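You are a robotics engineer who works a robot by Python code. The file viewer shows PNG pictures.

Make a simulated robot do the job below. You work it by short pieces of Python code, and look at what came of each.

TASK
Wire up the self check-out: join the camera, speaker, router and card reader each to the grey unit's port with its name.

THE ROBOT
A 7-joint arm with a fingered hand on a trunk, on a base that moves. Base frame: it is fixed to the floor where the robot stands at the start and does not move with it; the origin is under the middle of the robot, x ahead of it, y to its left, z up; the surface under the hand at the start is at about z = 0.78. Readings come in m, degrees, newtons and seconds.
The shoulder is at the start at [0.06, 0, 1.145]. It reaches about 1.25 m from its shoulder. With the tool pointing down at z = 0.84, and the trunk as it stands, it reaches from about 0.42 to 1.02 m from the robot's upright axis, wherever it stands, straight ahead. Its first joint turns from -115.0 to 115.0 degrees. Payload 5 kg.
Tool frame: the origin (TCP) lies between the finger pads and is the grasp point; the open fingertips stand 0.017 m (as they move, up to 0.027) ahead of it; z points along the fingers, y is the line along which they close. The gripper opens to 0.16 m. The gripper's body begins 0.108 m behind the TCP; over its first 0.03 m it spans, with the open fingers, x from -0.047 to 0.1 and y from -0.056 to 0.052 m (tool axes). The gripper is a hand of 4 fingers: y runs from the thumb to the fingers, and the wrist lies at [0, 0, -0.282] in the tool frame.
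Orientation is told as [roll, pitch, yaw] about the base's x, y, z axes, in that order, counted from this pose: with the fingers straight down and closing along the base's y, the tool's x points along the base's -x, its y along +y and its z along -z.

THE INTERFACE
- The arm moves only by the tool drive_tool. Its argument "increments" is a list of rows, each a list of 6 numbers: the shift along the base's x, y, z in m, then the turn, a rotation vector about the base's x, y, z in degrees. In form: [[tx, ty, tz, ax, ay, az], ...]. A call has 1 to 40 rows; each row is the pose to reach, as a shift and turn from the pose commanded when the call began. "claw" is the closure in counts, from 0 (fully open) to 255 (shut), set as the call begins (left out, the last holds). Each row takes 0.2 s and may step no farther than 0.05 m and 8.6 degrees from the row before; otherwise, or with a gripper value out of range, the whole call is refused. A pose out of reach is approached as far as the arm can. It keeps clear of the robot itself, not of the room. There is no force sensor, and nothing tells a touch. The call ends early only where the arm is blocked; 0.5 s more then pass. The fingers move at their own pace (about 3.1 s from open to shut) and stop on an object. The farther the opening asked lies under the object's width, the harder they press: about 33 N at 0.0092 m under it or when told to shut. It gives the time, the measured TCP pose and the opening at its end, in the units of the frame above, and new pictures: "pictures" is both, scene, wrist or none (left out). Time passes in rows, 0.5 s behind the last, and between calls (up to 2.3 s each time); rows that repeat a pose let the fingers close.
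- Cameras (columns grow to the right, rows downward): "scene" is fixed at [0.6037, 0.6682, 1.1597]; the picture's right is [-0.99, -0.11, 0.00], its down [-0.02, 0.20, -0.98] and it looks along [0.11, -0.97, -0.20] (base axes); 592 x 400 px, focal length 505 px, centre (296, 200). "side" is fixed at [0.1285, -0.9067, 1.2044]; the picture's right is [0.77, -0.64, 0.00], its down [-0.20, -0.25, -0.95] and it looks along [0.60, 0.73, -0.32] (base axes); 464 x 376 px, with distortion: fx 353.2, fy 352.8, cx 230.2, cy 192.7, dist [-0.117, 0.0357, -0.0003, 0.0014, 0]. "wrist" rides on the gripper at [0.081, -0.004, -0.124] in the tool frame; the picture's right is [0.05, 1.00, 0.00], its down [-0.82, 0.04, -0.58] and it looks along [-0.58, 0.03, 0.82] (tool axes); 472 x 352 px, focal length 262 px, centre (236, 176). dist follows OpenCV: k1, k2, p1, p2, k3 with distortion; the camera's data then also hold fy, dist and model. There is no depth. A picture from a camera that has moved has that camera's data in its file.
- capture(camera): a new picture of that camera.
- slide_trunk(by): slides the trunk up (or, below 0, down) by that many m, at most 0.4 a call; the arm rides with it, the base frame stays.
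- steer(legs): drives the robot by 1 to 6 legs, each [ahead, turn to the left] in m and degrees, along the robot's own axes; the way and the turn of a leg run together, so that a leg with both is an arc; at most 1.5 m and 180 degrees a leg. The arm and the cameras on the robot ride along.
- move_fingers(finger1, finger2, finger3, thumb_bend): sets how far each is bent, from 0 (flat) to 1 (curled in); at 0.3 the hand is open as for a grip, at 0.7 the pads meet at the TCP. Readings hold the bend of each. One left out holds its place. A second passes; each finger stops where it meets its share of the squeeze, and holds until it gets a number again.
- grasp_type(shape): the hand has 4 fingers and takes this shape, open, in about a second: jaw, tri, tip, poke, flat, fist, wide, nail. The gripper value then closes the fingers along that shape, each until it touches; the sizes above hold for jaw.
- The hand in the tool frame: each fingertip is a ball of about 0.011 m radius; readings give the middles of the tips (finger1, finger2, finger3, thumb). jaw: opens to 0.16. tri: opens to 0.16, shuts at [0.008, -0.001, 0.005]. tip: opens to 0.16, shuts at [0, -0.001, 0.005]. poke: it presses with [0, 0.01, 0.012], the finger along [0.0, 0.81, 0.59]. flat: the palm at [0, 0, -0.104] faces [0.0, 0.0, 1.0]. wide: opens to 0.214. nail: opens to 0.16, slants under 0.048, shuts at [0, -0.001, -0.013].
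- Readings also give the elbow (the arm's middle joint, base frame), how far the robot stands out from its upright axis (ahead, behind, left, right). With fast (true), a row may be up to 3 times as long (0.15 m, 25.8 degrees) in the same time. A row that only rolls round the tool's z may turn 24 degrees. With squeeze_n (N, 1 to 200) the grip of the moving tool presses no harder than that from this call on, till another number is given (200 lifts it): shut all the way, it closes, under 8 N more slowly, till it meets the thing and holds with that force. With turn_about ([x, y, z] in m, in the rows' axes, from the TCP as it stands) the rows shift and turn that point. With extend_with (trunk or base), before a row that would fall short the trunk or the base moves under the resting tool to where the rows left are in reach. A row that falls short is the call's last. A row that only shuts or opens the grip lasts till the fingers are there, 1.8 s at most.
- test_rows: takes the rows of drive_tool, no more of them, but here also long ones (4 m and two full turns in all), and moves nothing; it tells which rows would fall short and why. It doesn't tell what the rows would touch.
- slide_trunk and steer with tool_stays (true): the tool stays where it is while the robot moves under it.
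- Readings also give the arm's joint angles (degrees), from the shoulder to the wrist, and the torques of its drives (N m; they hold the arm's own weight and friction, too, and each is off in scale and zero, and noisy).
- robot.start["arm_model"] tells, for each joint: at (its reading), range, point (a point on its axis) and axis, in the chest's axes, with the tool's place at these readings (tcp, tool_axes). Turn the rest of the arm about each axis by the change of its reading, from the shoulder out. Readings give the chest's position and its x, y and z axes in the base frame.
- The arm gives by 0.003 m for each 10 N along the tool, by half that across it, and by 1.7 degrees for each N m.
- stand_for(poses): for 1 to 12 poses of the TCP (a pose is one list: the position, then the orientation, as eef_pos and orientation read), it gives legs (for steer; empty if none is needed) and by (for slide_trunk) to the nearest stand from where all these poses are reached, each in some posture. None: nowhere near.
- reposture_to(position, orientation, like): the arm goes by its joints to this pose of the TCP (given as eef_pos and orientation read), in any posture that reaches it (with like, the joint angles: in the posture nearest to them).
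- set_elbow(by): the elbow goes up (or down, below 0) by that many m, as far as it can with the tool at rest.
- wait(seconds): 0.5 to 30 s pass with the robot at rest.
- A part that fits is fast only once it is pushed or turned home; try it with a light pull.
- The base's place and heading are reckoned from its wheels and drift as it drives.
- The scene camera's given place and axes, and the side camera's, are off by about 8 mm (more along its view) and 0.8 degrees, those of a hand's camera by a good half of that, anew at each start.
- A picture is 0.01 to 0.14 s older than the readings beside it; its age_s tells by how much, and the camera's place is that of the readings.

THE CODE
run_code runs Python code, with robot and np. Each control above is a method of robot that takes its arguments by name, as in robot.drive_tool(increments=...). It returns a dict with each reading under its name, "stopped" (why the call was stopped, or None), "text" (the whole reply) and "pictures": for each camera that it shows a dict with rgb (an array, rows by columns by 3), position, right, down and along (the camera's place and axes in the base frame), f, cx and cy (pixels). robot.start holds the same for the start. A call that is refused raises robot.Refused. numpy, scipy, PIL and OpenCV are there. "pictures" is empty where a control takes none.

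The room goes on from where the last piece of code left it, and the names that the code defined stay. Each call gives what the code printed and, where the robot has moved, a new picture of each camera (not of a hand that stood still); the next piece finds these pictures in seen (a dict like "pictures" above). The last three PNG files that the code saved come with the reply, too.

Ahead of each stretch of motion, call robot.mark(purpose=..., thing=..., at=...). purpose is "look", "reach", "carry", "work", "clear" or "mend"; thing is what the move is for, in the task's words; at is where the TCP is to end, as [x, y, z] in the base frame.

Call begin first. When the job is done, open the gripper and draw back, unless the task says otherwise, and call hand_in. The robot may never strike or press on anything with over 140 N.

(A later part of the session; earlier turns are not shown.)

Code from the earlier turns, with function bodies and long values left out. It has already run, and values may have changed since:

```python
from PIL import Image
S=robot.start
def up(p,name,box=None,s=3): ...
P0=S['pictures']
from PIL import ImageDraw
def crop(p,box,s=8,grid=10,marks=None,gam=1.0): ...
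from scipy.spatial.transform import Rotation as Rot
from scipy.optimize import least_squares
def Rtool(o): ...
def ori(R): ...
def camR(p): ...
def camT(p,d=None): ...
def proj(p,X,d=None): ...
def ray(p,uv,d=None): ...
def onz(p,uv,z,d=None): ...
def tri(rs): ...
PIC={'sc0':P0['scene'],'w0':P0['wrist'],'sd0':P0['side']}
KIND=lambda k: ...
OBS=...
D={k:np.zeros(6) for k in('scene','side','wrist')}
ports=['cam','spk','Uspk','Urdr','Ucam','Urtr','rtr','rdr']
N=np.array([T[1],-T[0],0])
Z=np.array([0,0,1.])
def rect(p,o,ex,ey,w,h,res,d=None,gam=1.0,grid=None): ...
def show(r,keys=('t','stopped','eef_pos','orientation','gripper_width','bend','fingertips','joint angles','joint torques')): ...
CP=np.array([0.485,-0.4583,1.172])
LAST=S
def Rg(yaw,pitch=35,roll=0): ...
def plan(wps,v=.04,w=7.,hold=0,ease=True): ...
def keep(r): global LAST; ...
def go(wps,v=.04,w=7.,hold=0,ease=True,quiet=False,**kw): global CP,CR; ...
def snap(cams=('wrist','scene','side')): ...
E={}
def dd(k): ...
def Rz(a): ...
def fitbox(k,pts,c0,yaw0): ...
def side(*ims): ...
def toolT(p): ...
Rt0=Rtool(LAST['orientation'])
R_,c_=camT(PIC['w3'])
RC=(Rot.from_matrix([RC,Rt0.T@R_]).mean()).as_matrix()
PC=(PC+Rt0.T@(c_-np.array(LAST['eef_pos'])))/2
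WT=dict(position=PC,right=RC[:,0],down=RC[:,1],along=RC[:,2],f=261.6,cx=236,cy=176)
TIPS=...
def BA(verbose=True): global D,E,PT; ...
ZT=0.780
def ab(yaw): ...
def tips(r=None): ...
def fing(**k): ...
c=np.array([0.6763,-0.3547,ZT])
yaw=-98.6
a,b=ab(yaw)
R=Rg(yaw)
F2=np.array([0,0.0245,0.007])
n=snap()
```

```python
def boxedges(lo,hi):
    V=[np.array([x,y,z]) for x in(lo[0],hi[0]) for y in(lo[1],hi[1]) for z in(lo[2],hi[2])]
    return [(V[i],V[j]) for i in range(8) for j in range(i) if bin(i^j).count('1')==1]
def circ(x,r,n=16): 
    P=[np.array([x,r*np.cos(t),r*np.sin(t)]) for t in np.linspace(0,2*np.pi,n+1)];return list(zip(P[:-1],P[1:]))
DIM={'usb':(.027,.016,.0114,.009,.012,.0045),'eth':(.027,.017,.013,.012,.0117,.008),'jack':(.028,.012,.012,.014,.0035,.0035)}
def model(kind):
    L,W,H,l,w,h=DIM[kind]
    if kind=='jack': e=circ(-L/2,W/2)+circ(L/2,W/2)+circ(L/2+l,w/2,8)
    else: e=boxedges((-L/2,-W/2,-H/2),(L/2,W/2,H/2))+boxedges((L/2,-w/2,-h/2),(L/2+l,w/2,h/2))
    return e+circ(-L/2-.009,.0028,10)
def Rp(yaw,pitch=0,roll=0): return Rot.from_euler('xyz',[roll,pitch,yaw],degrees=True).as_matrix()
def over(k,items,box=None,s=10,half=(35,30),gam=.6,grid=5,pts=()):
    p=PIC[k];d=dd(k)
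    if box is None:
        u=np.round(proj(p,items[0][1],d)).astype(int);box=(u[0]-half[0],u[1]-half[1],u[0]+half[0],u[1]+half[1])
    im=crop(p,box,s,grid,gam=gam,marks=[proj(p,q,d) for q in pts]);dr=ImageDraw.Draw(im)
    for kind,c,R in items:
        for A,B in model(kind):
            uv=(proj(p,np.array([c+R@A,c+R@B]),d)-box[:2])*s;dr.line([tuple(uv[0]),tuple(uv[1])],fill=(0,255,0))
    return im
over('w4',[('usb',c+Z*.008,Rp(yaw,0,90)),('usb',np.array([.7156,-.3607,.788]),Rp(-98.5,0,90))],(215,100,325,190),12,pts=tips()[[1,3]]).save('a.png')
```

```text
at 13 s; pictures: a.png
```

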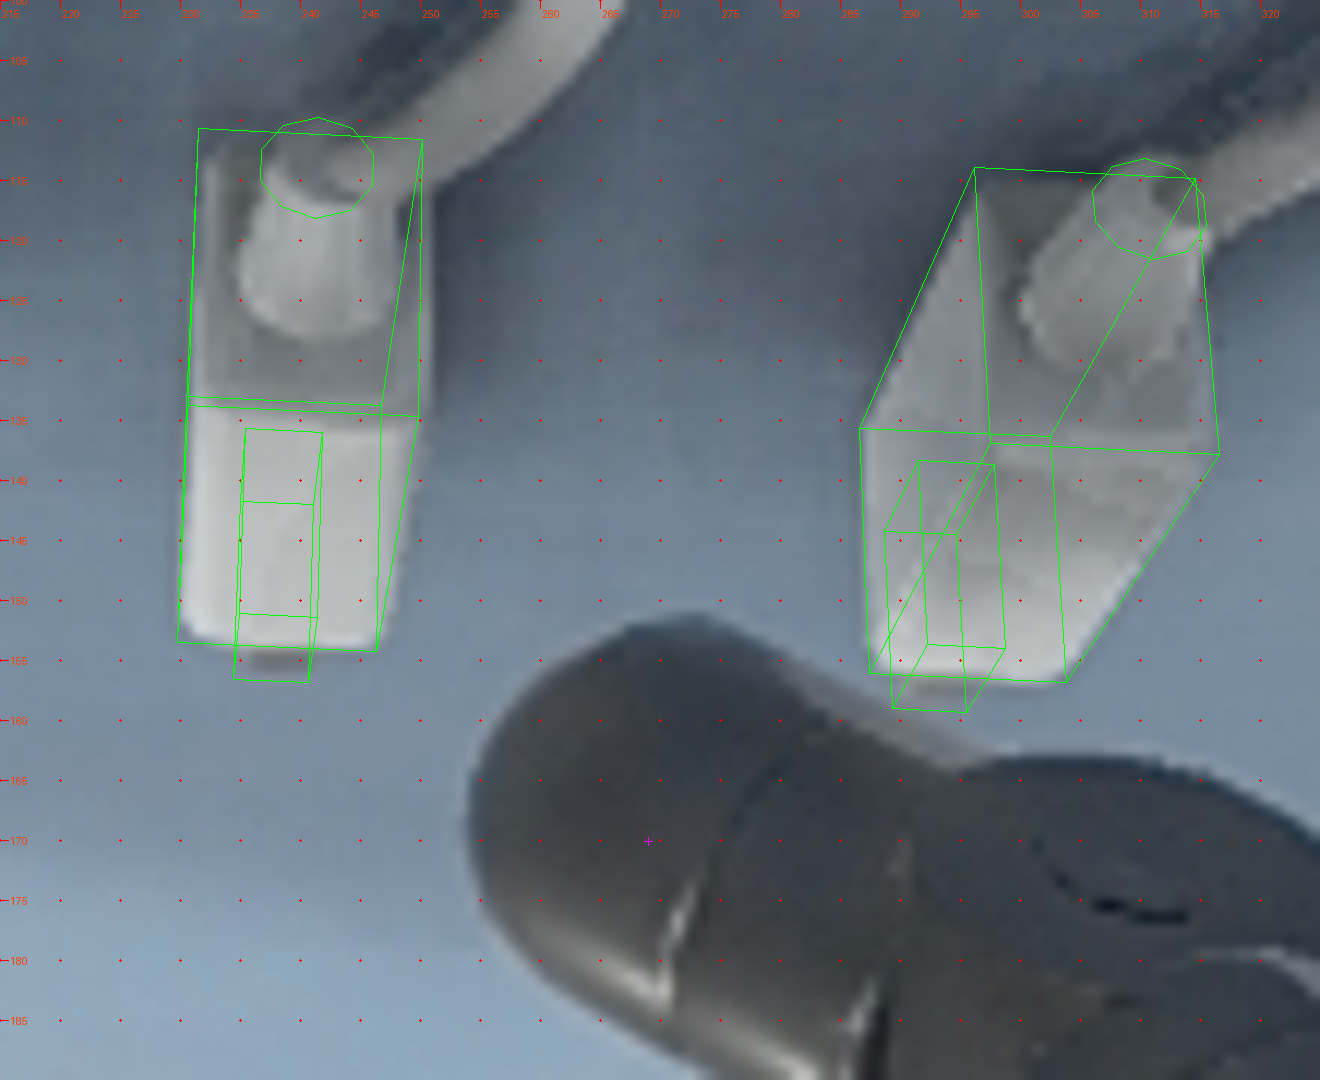

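```python
F2=np.array([0,0.0252,0.0069]);PIN=np.array([0,-0.0009,0.0057]);PP=33
robot.mark(purpose='work',thing='white cable plug: tip it onto its broad side',at=[0.653,-0.346,0.807])
R=Rg(yaw,PP)
wp=[(c+b*bb+Z*h-a*.002-R@F2,R) for bb,h in((.017,.0125),(.012,.0165),(.000,.0215))]
r=go(wp,v=[.008,.003,.004],hold=1);print(tips()-c);n=snap()
up(PIC['w%d'%n],'a.png',(150,90,350,220),6)
```

```text
{'t': 15.3, 'stopped': None, 'eef_pos': [0.6517, -0.344, 0.8075], 'orientation': [-0.1, -33.1, -98.7], 'gripper_width': 0.1422, 'bend': [0.0, 0.63, 1.0, 0.63], 'fingertips': [[0.0308, 0.1258, -0.0162], [0.0004, 0.0252, 0.0062], [-0.0298, -0.0253, -0.0532], [0.0001, -0.0269, 0.0044]], 'joint angles': [-8.4, 55.4, -34.2, 105.1, -14.0, 23.3, 9.3], 'joint torques': [0.07, -41.98, -16.19, -9.36, -0.48, -0.18, -0.41]}
rows 11 err mm [-0.5  1.2  0.2] deg [-0.09  0.1  -0.15]
[[ 0.105   0.0258  0.0241]
 [-0.0002  0.0039  0.0221]
 [-0.0489  0.0186  0.0884]
 [-0.0515  0.0125  0.0238]]
snap 5
at 15 s; pictures: scene, wrist, side, a.png
```

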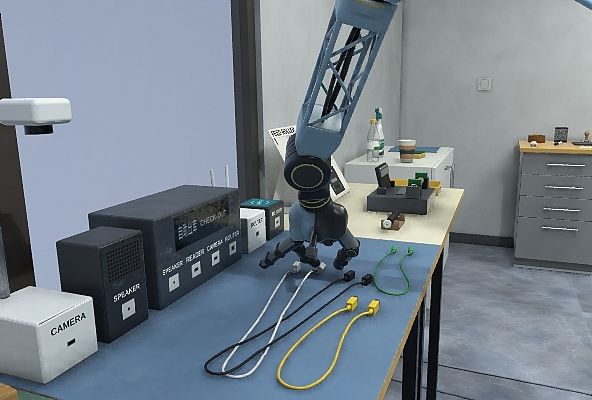

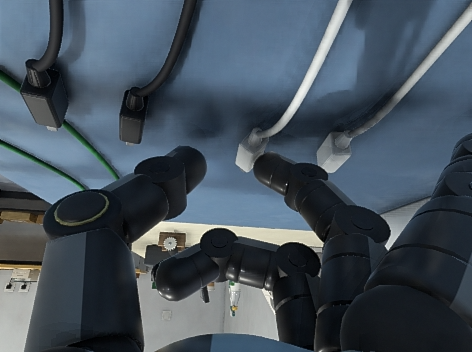

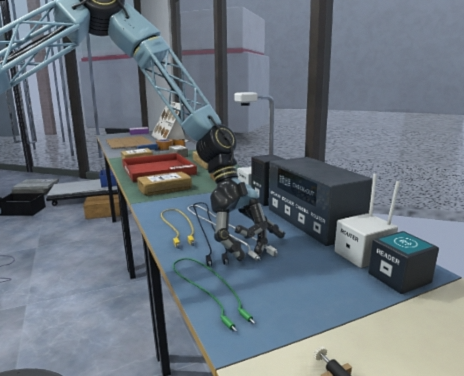

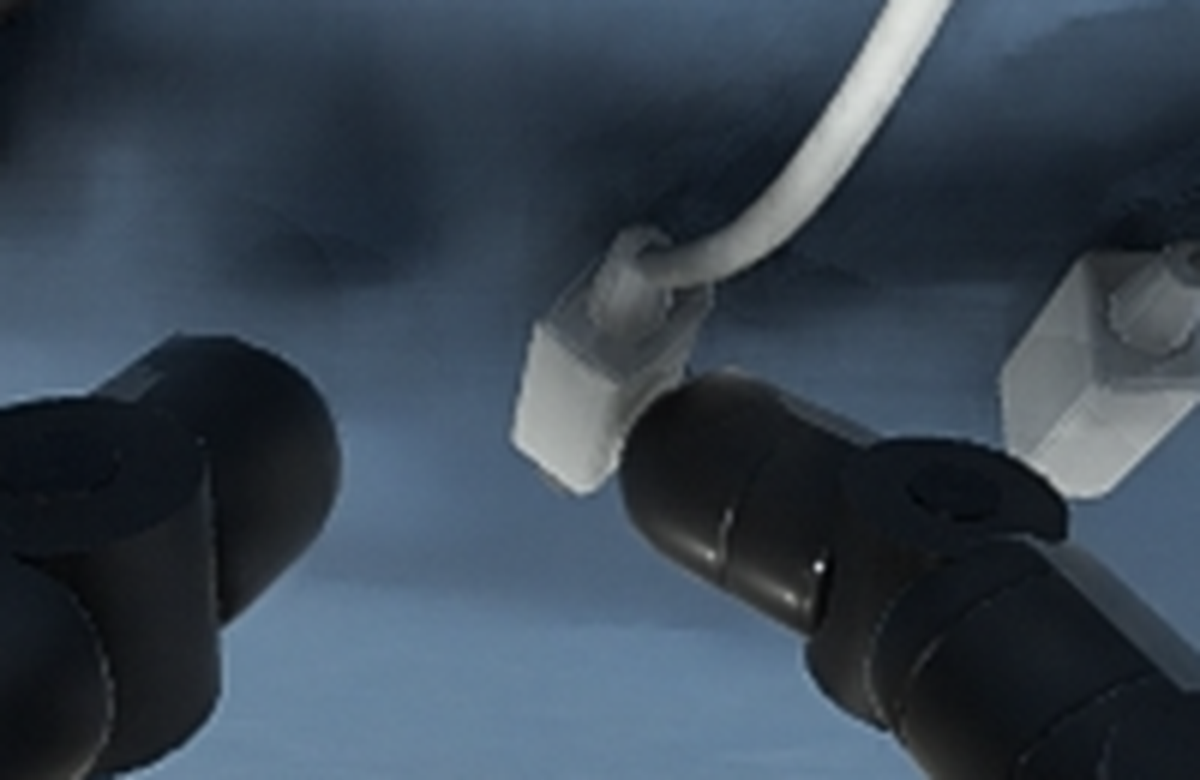

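```python
def fitpose(k,pts,kind,c0,rpy0,ontable=True,prior=None):
    L,W,H=DIM[kind][:3];hs=np.array([L,W,H])/2
    def pose(x):
        R=Rp(*x[3:6]);c=x[:3].copy();return c,R
    def f(x):
        c,R=pose(x);X=np.array([c+R@(np.array(s)*hs) for s in pts])
        r=[(proj(PIC[k],X,dd(k))-np.array(list(pts.values()))).ravel()/.5]
        if ontable:r.append([(c[2]-np.abs(R[2])@hs-ZT)/.0003,x[4]/1.])
        if prior:r.append(prior(c,R))
        return np.concatenate(r)
    s=least_squares(f,np.r_[c0,rpy0],x_scale=[.001]*3+[1]*3);print(s.x,np.round(s.fun,1));return pose(s.x)
cc,Rr=fitpose('w5',{(1,1,1):(246.7,172.5),(1,1,-1):(235,163),(-1,1,1):(253,154),(-1,1,-1):(239.3,143),(-1,-1,1):(269.3,137.5)},'usb',c+Z*.009-b*.008,[yaw,0,130])
print((cc-c)@a,(cc-c)@b)
over('w5',[('usb',cc,Rr)],s=14,pts=tips()[[1,3]]).save('a.png')
```

```text
[  0.6636  -0.364    0.7907 -98.9101 -13.0917 214.1759] [ -1.  -18.4   4.5  20.6  -6.8 -32.6   0.6  10.3   2.7  23.2  -4.4 -13.1]
0.011070728791987111 -0.011144981884380864
at 15 s; pictures: a.png
```

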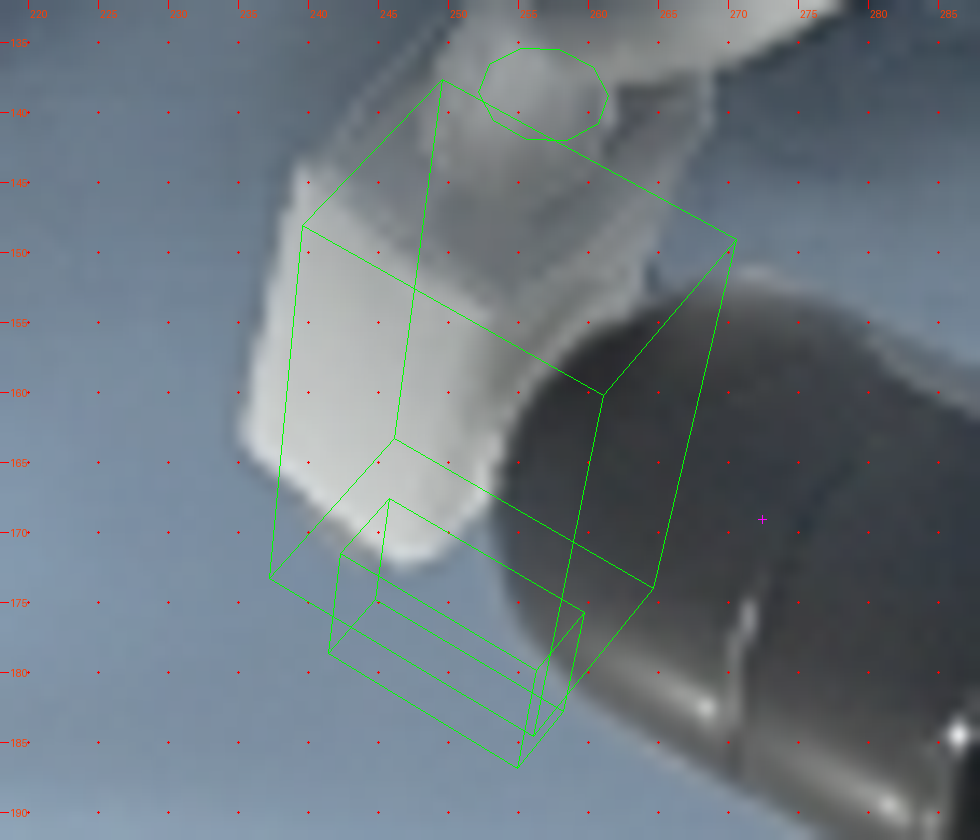

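```python
cc,Rr=fitpose('w5',{(1,1,-1):(246.7,173),(1,1,1):(234.7,163.3),(-1,1,-1):(253.3,154.3),(-1,1,1):(239.2,143),(-1,-1,-1):(269.3,137.2)},'usb',c+Z*.009-b*.008,[130,0,yaw])
print((cc-c)@a,(cc-c)@b)
side(over('w5',[('usb',cc,Rr)],s=10,pts=tips()[[1,3]]),over('sc5',[('usb',cc,Rr)],s=10,half=(25,30),pts=tips()[[1,3]])).save('a.png')
```

```text
[  0.6658  -0.3543   0.7937  92.8521 -43.3729 -17.9108] [ -7.3 -38.    7.8  16.9 -11.6 -23.2   8.8  30.6   2.5  22.9  -4.4 -43.4]
0.0011982314362858186 -0.01046354270221926
at 15 s; pictures: a.png
```

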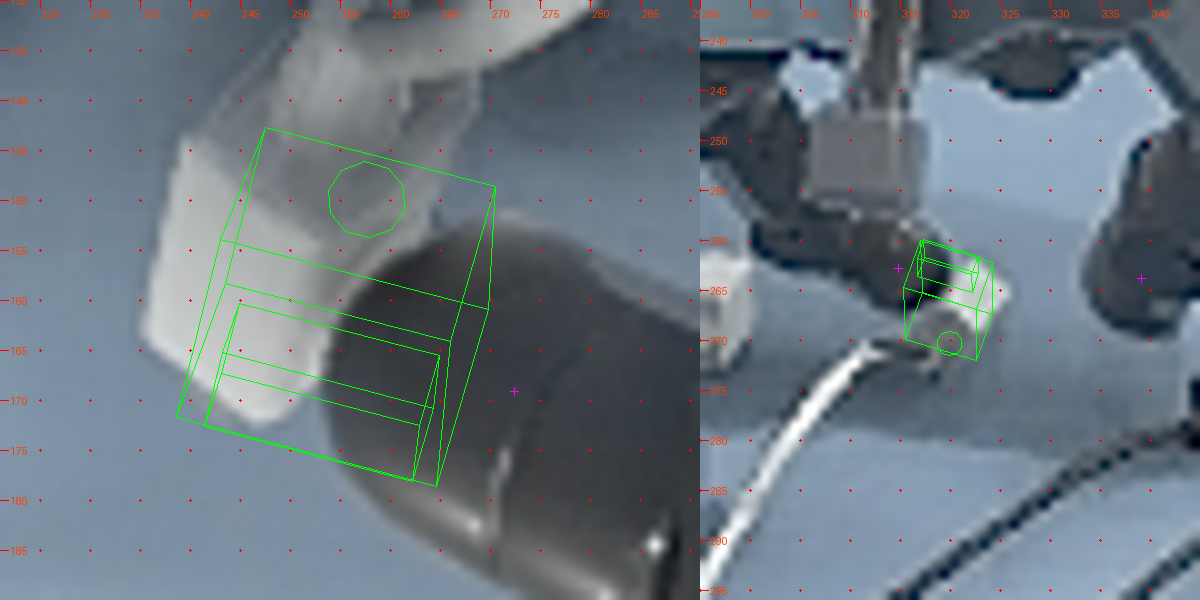

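```python
cc,Rr=fitpose('w5',{(1,1,-1):(246.7,173),(1,1,1):(234.7,163.3),(-1,1,-1):(253.3,154.3),(-1,1,1):(239.2,143),(-1,-1,-1):(269.3,137.2)},'usb',c+Z*.009-b*.008,[yaw,0,130])
print((cc-c)@a,(cc-c)@b)
side(over('w5',[('usb',cc,Rr)],s=10,pts=tips()[[1,3]]),over('sc5',[('usb',cc,Rr)],s=10,half=(25,30),pts=tips()[[1,3]])).save('a.png')
```

```text
[   0.6631   -0.3501    0.7896 -101.6382   -0.1647  128.0295] [ 1.1  1.  -1.4 -0.7  0.5  1.3 -2.3 -0.2  2.1 -0.6 -1.  -0.2]
-0.0025252511465199594 -0.013742581833505203
at 15 s; pictures: a.png
```

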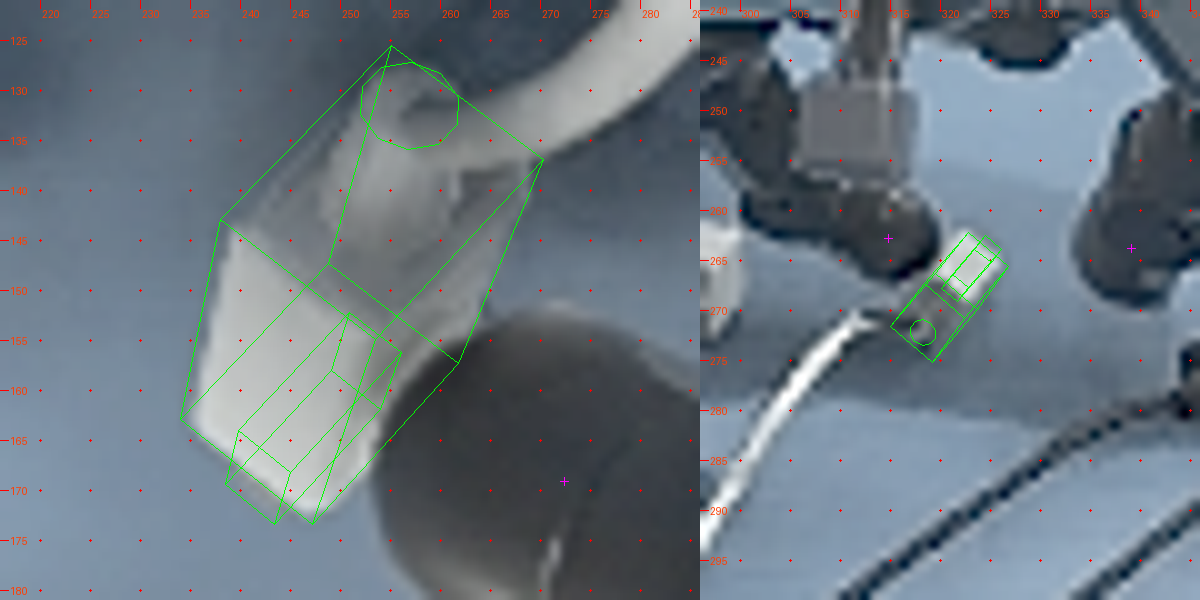

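```python
wp=[(c+b*bb+Z*h-a*.004-R@F2,R) for bb,h in((-.006,.0232),(-.013,.0228))]
r=go(wp,v=.003,hold=1);print((tips()-c)@np.c_[a,b,Z]);n=snap()
up(PIC['w%d'%n],'a.png',(150,90,350,220),5)
```

```text
{'t': 17.1, 'stopped': None, 'eef_pos': [0.6383, -0.3416, 0.8079], 'orientation': [-0.2, -33.1, -98.7], 'gripper_width': 0.1422, 'bend': [0.0, 0.63, 1.0, 0.63], 'fingertips': [[0.0308, 0.1258, -0.0162], [0.0004, 0.0252, 0.0062], [-0.0298, -0.0253, -0.0532], [0.0001, -0.0269, 0.0044]], 'joint angles': [-9.0, 54.8, -34.7, 107.1, -14.2, 22.1, 9.6], 'joint torques': [-0.55, -41.85, -15.49, -9.43, -0.47, -0.3, -0.52]}
rows 8 err mm [-1.4 -0.3 -0.7] deg [-0.07  0.18 -0.21]
[[-0.0415  0.0864  0.0243]
 [-0.0041 -0.0144  0.0224]
 [-0.0115 -0.0646  0.0888]
 [-0.005  -0.0665  0.0242]]
snap 6
at 17 s; pictures: scene, wrist, side, a.png
```

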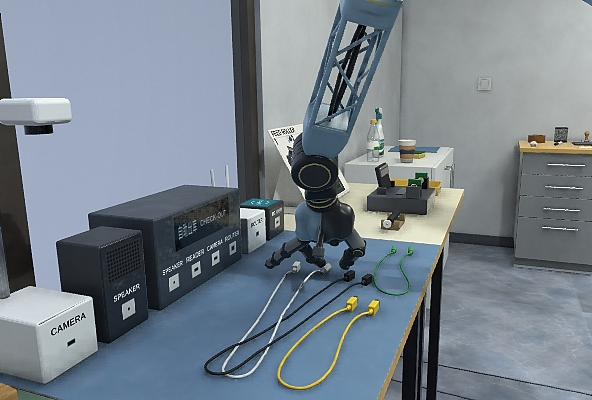

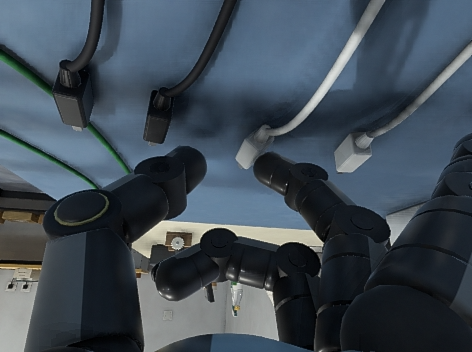

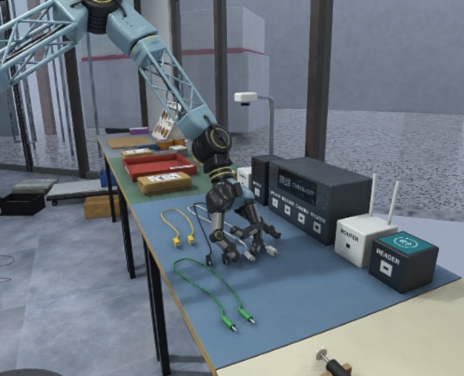

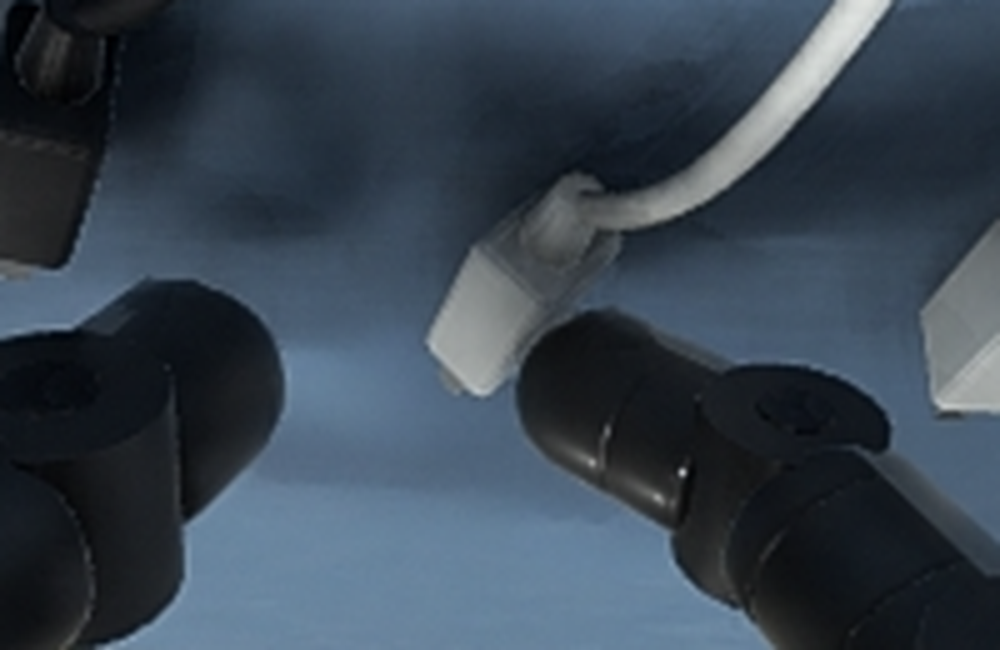

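```python
cc,Rr=fitpose('w6',{(1,1,-1):(246,170),(1,1,1):(234.8,158.8),(-1,1,-1):(258.8,150.8),(-1,1,1):(245,138.5),(-1,-1,-1):(275,137.5)},'usb',cc-b*.012,[yaw,0,130])
print((cc-c)@a,(cc-c)@b)
side(over('w6',[('usb',cc,Rr)],s=12,pts=tips()[[1,3]],grid=5),over('sc6',[('usb',cc,Rr)],s=12,half=(25,30),pts=tips()[[1,3]])).save('a.png')
```

```text
[   0.6527   -0.3464    0.7894 -109.0777   -0.191   132.8314] [ 0.5  1.4 -1.3 -0.7 -0.5  2.7 -1.3 -0.9  2.6 -1.5 -1.2 -0.2]
-0.0046958563247169295 -0.024559774435338293
at 17 s; pictures: a.png
```

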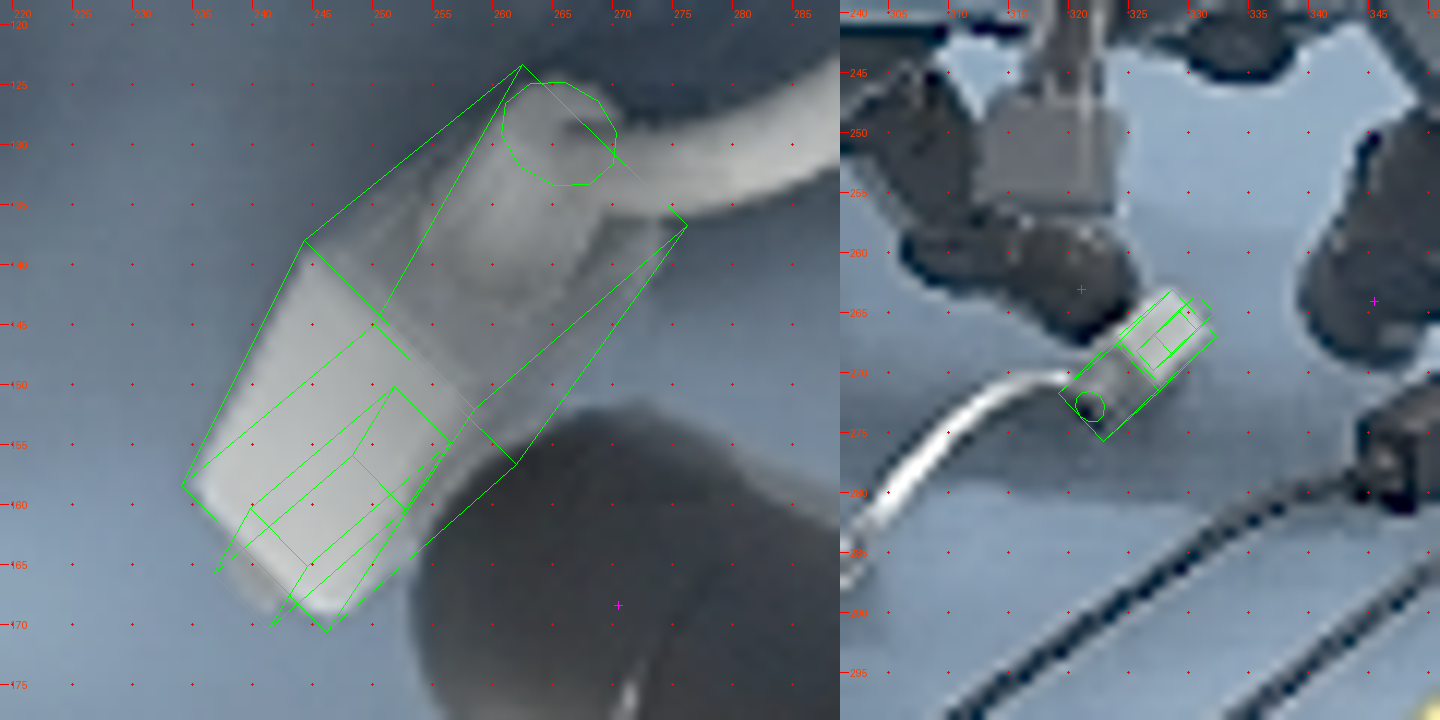

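```python
r=go([(c+b*-.0145+Z*.030-a*.005-R@F2,R)],v=.004);print((tips()-c)@np.c_[a,b,Z]);n=snap()
up(PIC['w%d'%n],'a.png',(150,90,350,220),4)
```

```text
{'t': 17.9, 'stopped': None, 'eef_pos': [0.6377, -0.3398, 0.8152], 'orientation': [-0.2, -33.1, -98.7], 'gripper_width': 0.1422, 'bend': [0.0, 0.63, 1.0, 0.63], 'fingertips': [[0.0308, 0.1258, -0.0162], [0.0004, 0.0252, 0.0062], [-0.0298, -0.0253, -0.0532], [0.0001, -0.0269, 0.0044]], 'joint angles': [-9.4, 54.0, -34.9, 107.6, -14.3, 22.4, 9.4], 'joint torques': [-0.03, -41.77, -15.63, -8.84, -0.48, -0.21, -0.5]}
rows 2 err mm [-0.7  0.3 -0.6] deg [-0.07  0.18 -0.21]
[[-0.0431  0.0855  0.0316]
 [-0.0058 -0.0152  0.0297]
 [-0.0131 -0.0655  0.0961]
 [-0.0067 -0.0673  0.0315]]
snap 7
at 18 s; pictures: scene, wrist, side, a.png
```

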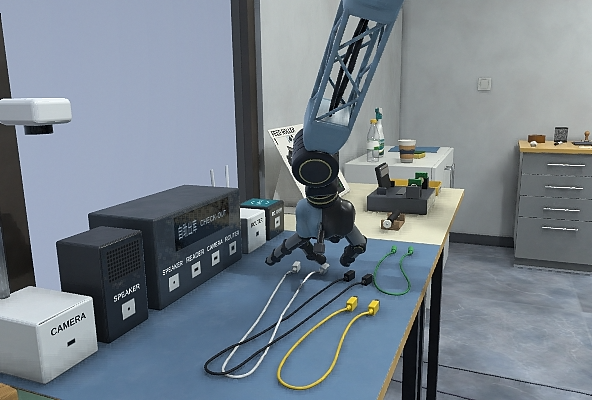

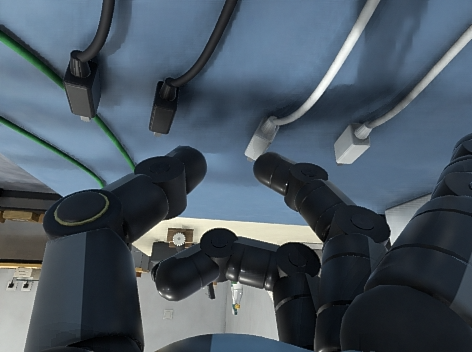

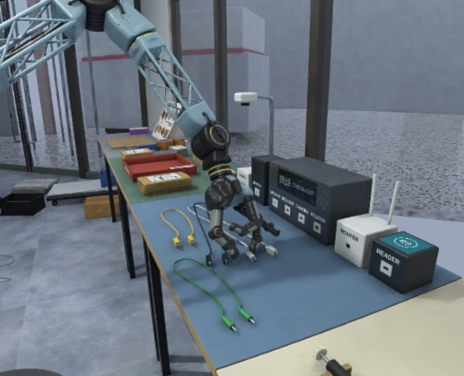

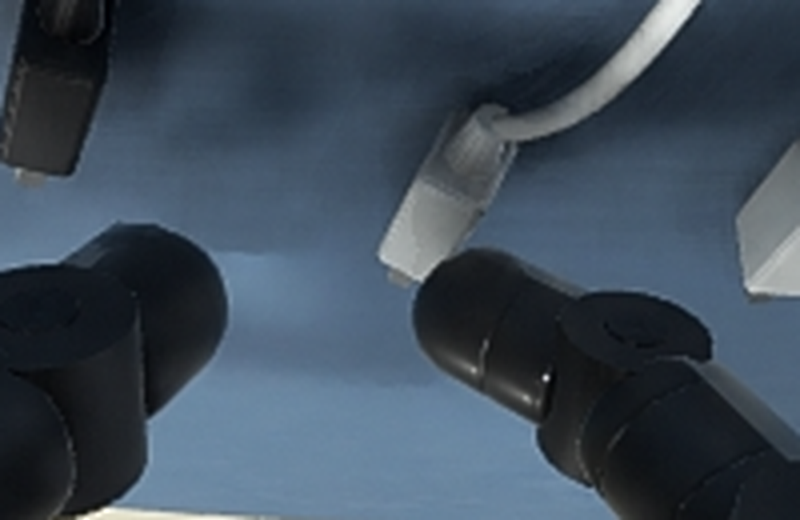

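```python
cc,Rr=fitpose('w7',{(1,1,1):(244.2,154.3),(1,1,-1):(256.5,161.5),(-1,1,-1):(268,141.5),(-1,1,1):(254,134.3),(-1,-1,-1):(280.3,125.5)},'usb',cc+b*.004,[-109,0,115])
print((cc-c)@a,(cc-c)@b)
side(over('w7',[('usb',cc,Rr)],s=10,pts=tips()[[1,3]],grid=5),over('sc7',[('usb',cc,Rr)],s=12,half=(35,25),pts=tips()[[1,3]])).save('a.png')
side(*[crop(PIC[k],(270,250,340,330),7,0) for k in('sc0','sc6','sc7')]).save('b.png')
```

```text
[   0.656    -0.347     0.7893 -106.6374   -0.      118.5737] [-2.3 -0.8  1.8  2.5  2.3  3.8 -3.1 -2.1  1.2 -1.9 -1.5 -0. ]
-0.004550441402128582 -0.021229576024839103
at 18 s; pictures: a.png, b.png
```

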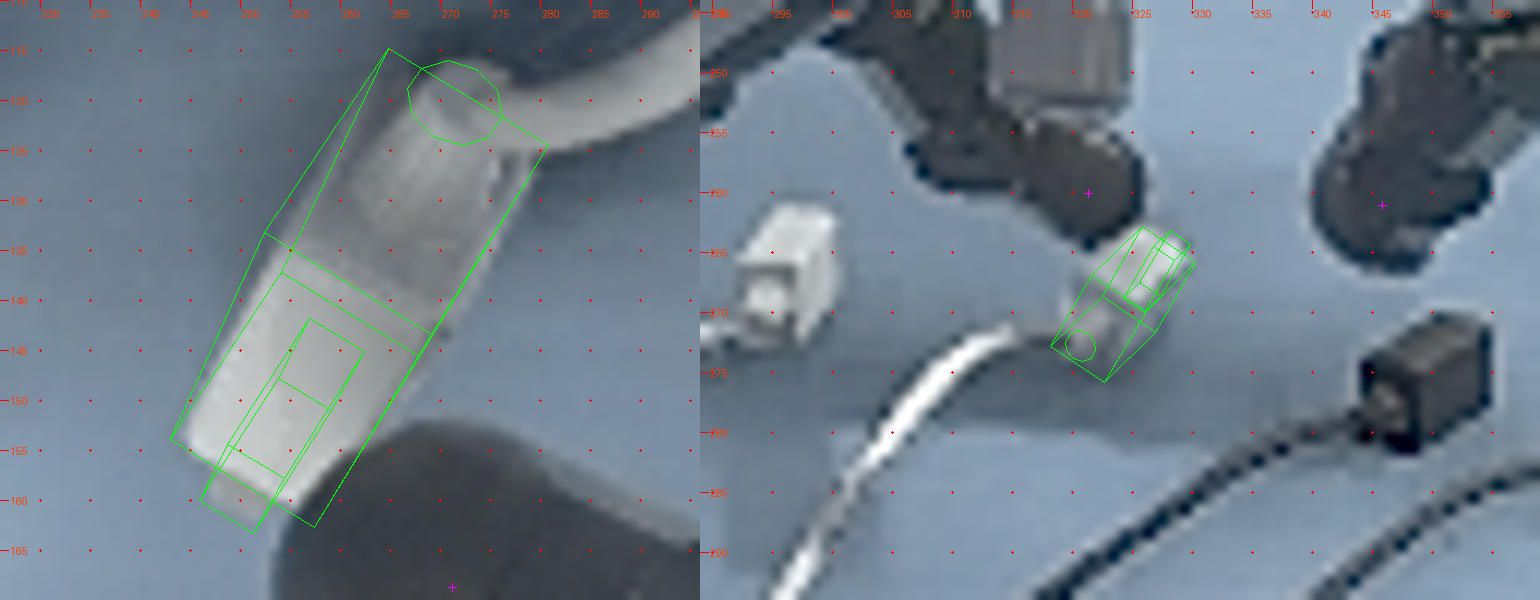

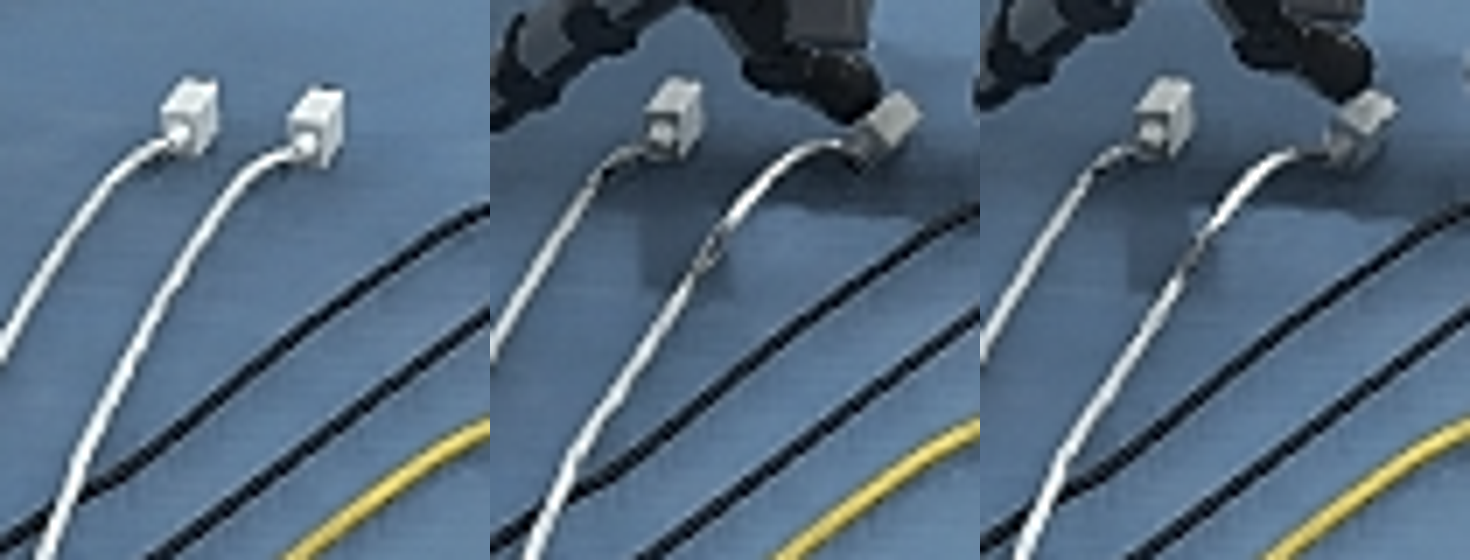

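```python
fing(thumb_bend=0.70)
wp=[(c+b*bb*1e-3+Z*h*1e-3-a*(.005+.145e-3*(-15-bb))-R@F2,R) for bb,h in((-16,28.6),(-21,28.2),(-26,26.6),(-30,24.1),(-33,21.3))]
r=go(wp,v=.003,hold=1);print((tips()-c)@np.c_[a,b,Z]);n=snap()
up(PIC['w%d'%n],'a.png',(150,80,400,220),5)
```

```text
19.0 0.1287 [0.0, 0.63, 1.0, 0.7] [[0.0308, 0.1258, -0.0162], [0.0004, 0.0252, 0.0062], [-0.0298, -0.0253, -0.0532], [0.0003, -0.0132, 0.004]] [0.6388, -0.3392, 0.8155] [-0.2, -33.1, -98.7]
{'t': 21.3, 'stopped': None, 'eef_pos': [0.6214, -0.3348, 0.8114], 'orientation': [0.5, -33.2, -98.9], 'gripper_width': 0.1283, 'bend': [0.0, 0.63, 1.0, 0.7], 'fingertips': [[0.0308, 0.1258, -0.0162], [-0.0003, 0.0229, 0.0058], [-0.0298, -0.0253, -0.0532], [0.0003, -0.0132, 0.004]], 'joint angles': [-10.6, 54.0, -35.8, 110.3, -14.3, 19.9, 10.4], 'joint torques': [0.34, -34.96, -12.88, -5.75, -0.02, -0.17, -0.49]}
rows 10 err mm [ 0.9 -0.   4.3] deg [-0.26 -0.38 -0.03]
[[-0.0461  0.0686  0.029 ]
 [-0.008  -0.0343  0.0269]
 [-0.0157 -0.083   0.092 ]
 [-0.0095 -0.0704  0.0278]]
snap 8
at 21 s; pictures: scene, wrist, side, a.png
```

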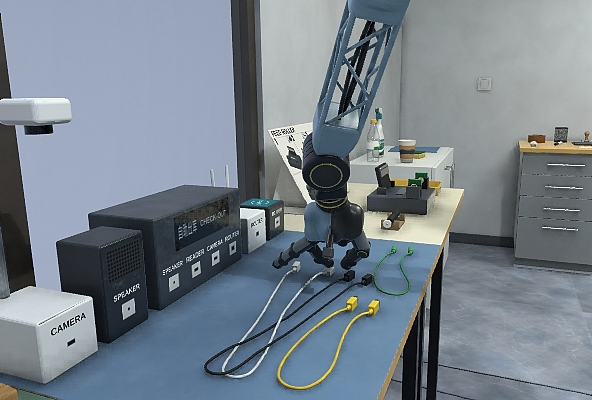

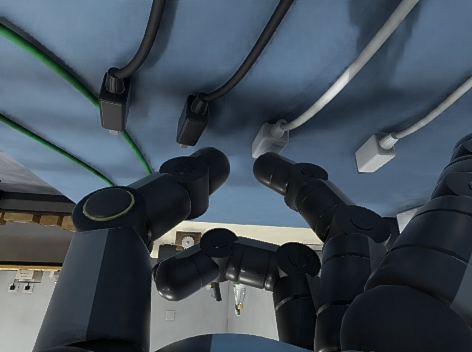

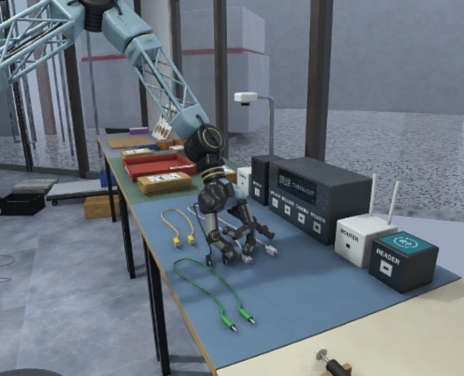

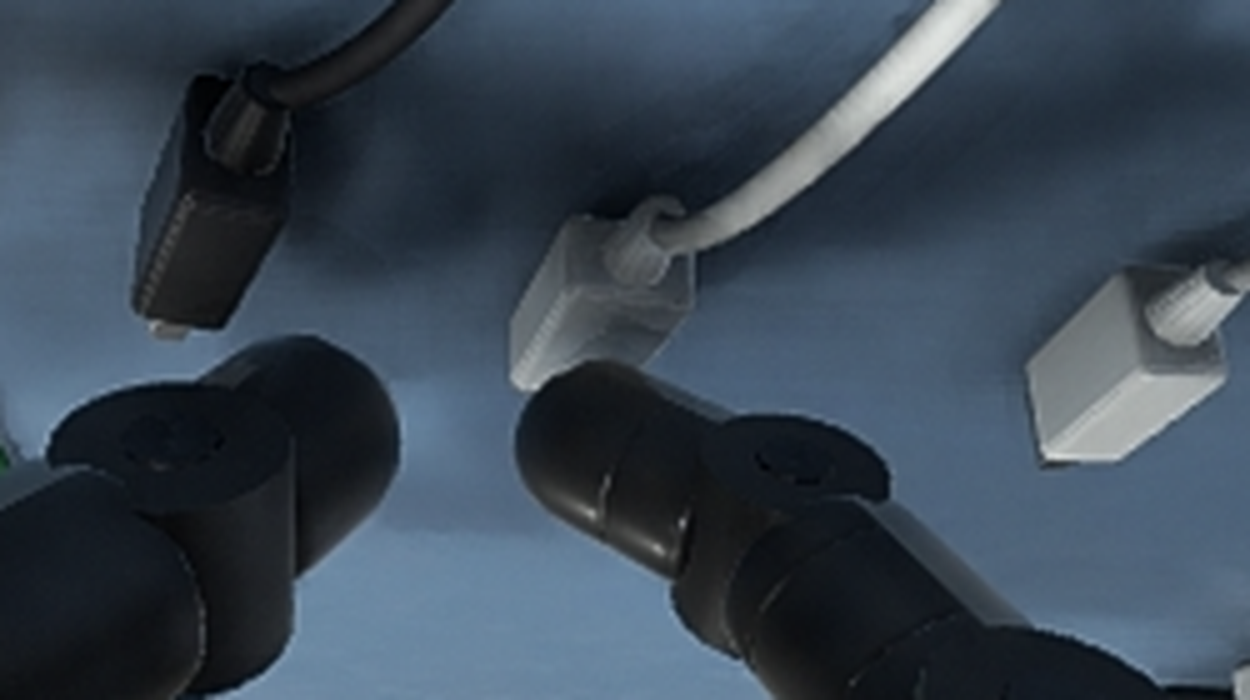

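```python
cc=c+b*-.031-a*.006+Z*.0057;Rr=Rp(-107,0,180)
side(over('w8',[('usb',cc,Rr)],s=12,pts=tips()[[1,3]],grid=5,half=(32,32)),over('sc8',[('usb',cc,Rr)],s=14,half=(28,27),pts=tips()[[1,3]])).save('a.png')
side(crop(PIC['w8'],(240,110,304,174),12,5,gam=.6),crop(PIC['sd8'],(215,230,275,280),14,5,gam=.6,marks=[proj(PIC['sd8'],q,D['side']) for q in tips()])).save('b.png')
```

```text
at 21 s; pictures: a.png, b.png
```

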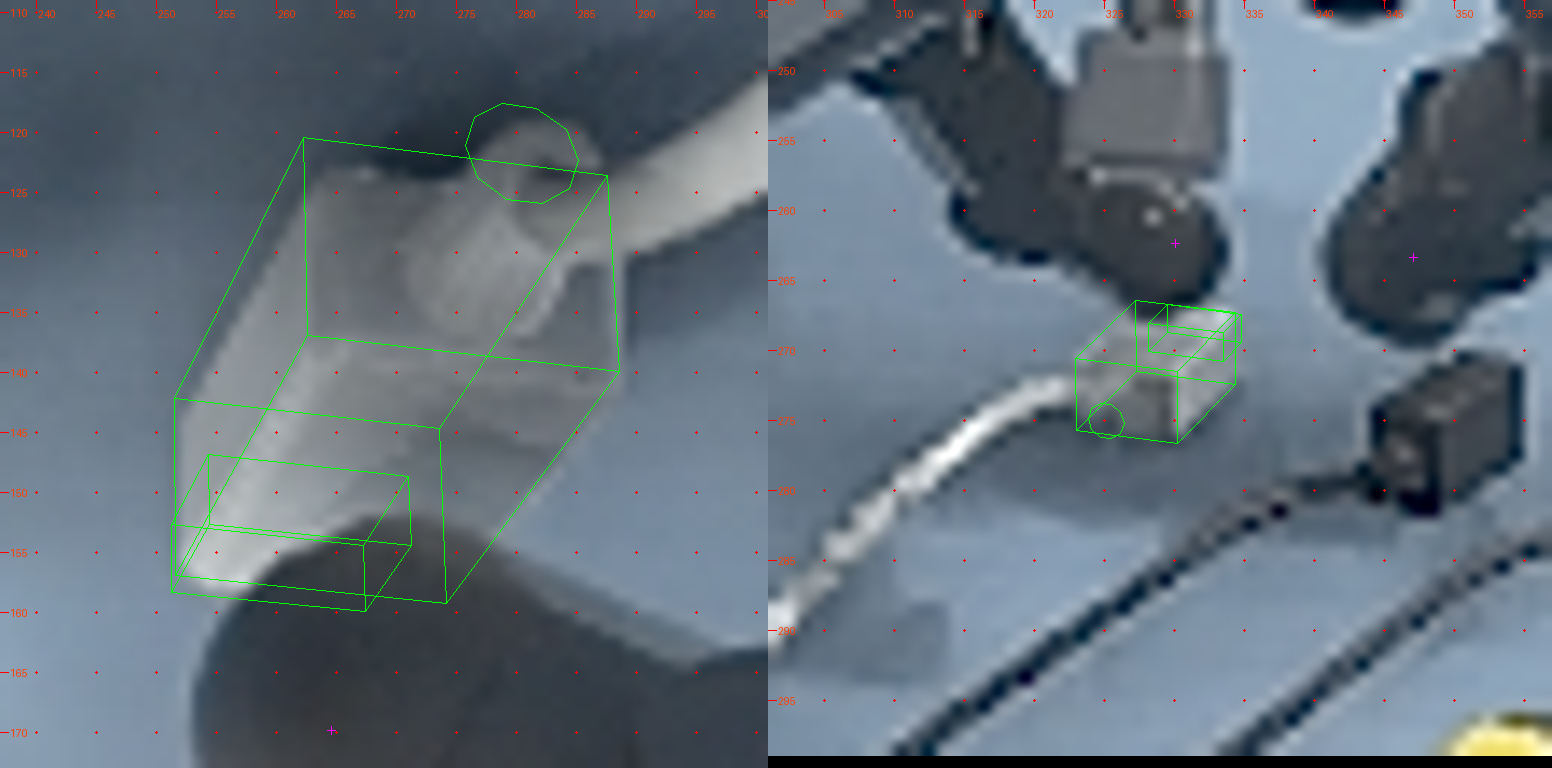

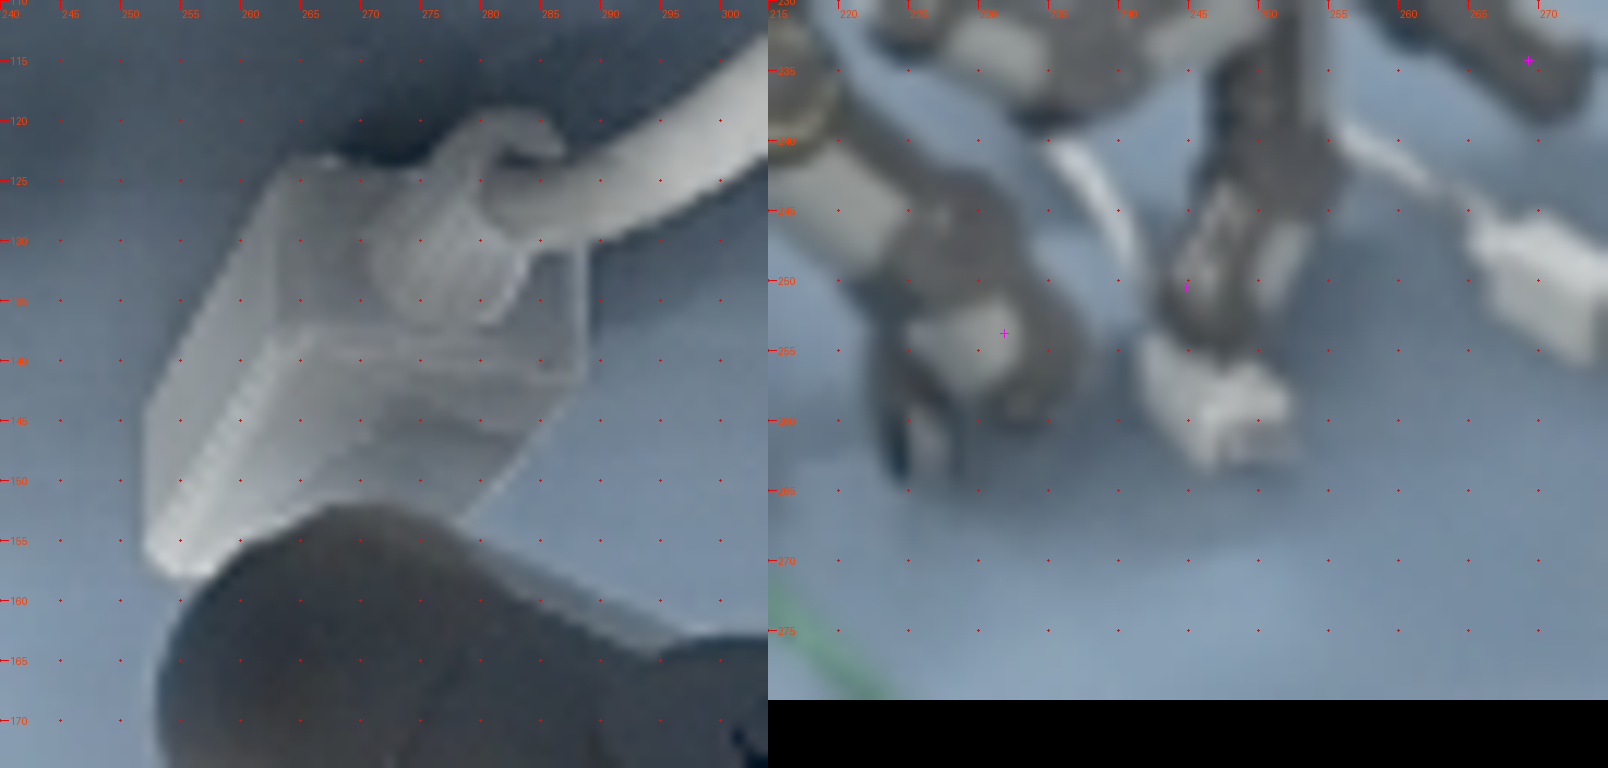

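```python
pts={(1,1,-1):(251.5,158.3),(1,1,1):(251.7,143.8),(-1,1,1):(263.3,122),(-1,1,-1):(263.2,137.6),(-1,-1,-1):(289,141)}
res=[]
for h in(.0057,.008):
    res.append(fitpose('w8',pts,'usb',cc,[-107,0,180],ontable=False,prior=lambda c_,R_:[(c_[2]-ZT-h)/.00005,R_[2,0]/.02]))
ims=[over('sd8',[('usb',)+q],box=(232,240,262,272),s=16,gam=1,pts=tips()[[1]]) for q in res]+[over('sd0',[('usb',np.array([.6763,-.3547,.788]),Rp(-98.6,0,90))],box=(243,240,273,272),s=16,gam=1)]
side(*ims).save('a.png')
```

```text
[   0.6467   -0.3459    0.7857 -108.0343   -1.0864  180.4058] [ 0.3 -0.3 -0.1 -0.3 -0.5 -0.6  0.4  0.5 -0.1  0.5  0.   0.9]
[   0.6468   -0.342     0.788  -107.3979   -0.7144  180.9006] [ 0.   0.5  0.  -0.3 -0.7 -1.4 -0.3  0.7  1.   1.  -0.1  0.6]
at 21 s; pictures: a.png
```

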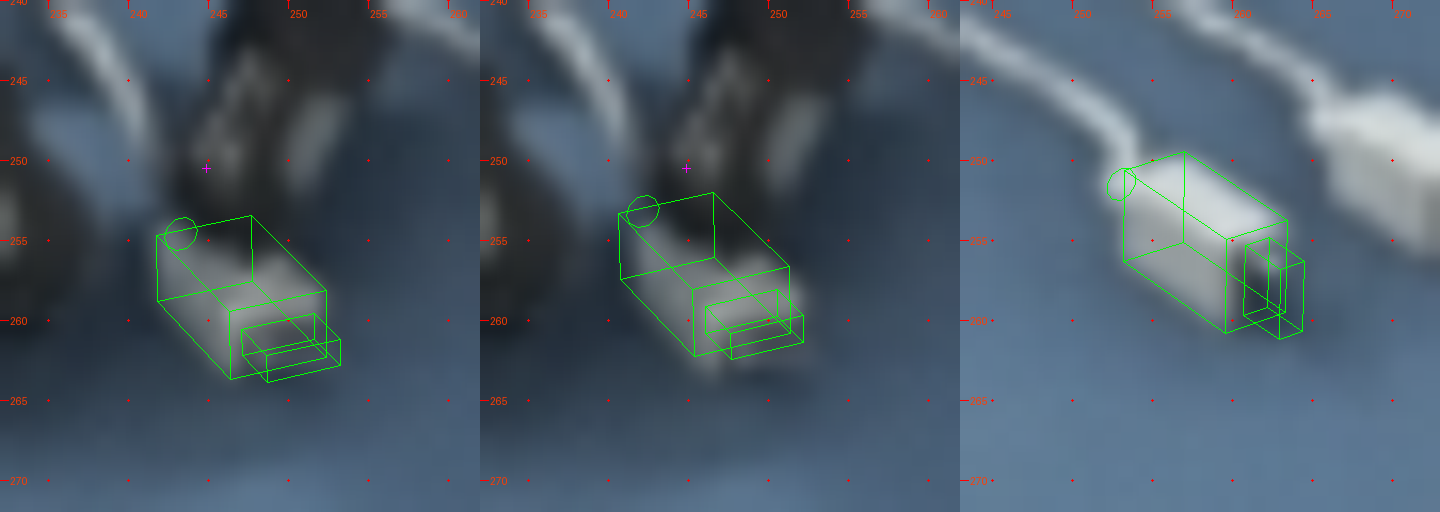

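```python
r=go([(CP+Z*.0095,R)],v=.004);print((tips()-c)@np.c_[a,b,Z]);n=snap()
up(PIC['w%d'%n],'a.png',(150,80,400,220),4)
```

```text
{'t': 22.4, 'stopped': None, 'eef_pos': [0.6203, -0.3349, 0.8166], 'orientation': [-0.2, -33.1, -98.7], 'gripper_width': 0.1283, 'bend': [0.0, 0.63, 1.0, 0.7], 'fingertips': [[0.0308, 0.1258, -0.0162], [-0.0003, 0.0247, 0.0058], [-0.0298, -0.0253, -0.0532], [0.0003, -0.0132, 0.004]], 'joint angles': [-10.5, 53.2, -35.8, 110.5, -14.5, 20.7, 9.9], 'joint torques': [0.38, -39.98, -14.71, -8.69, -0.55, -0.19, -0.5]}
rows 4 err mm [-0.2 -0.1  0. ] deg [-0.07  0.18 -0.21]
[[-0.0454  0.0676  0.033 ]
 [-0.0077 -0.0337  0.0318]
 [-0.0154 -0.0834  0.0975]
 [-0.0093 -0.0715  0.0331]]
snap 9
at 22 s; pictures: scene, wrist, side, a.png
```

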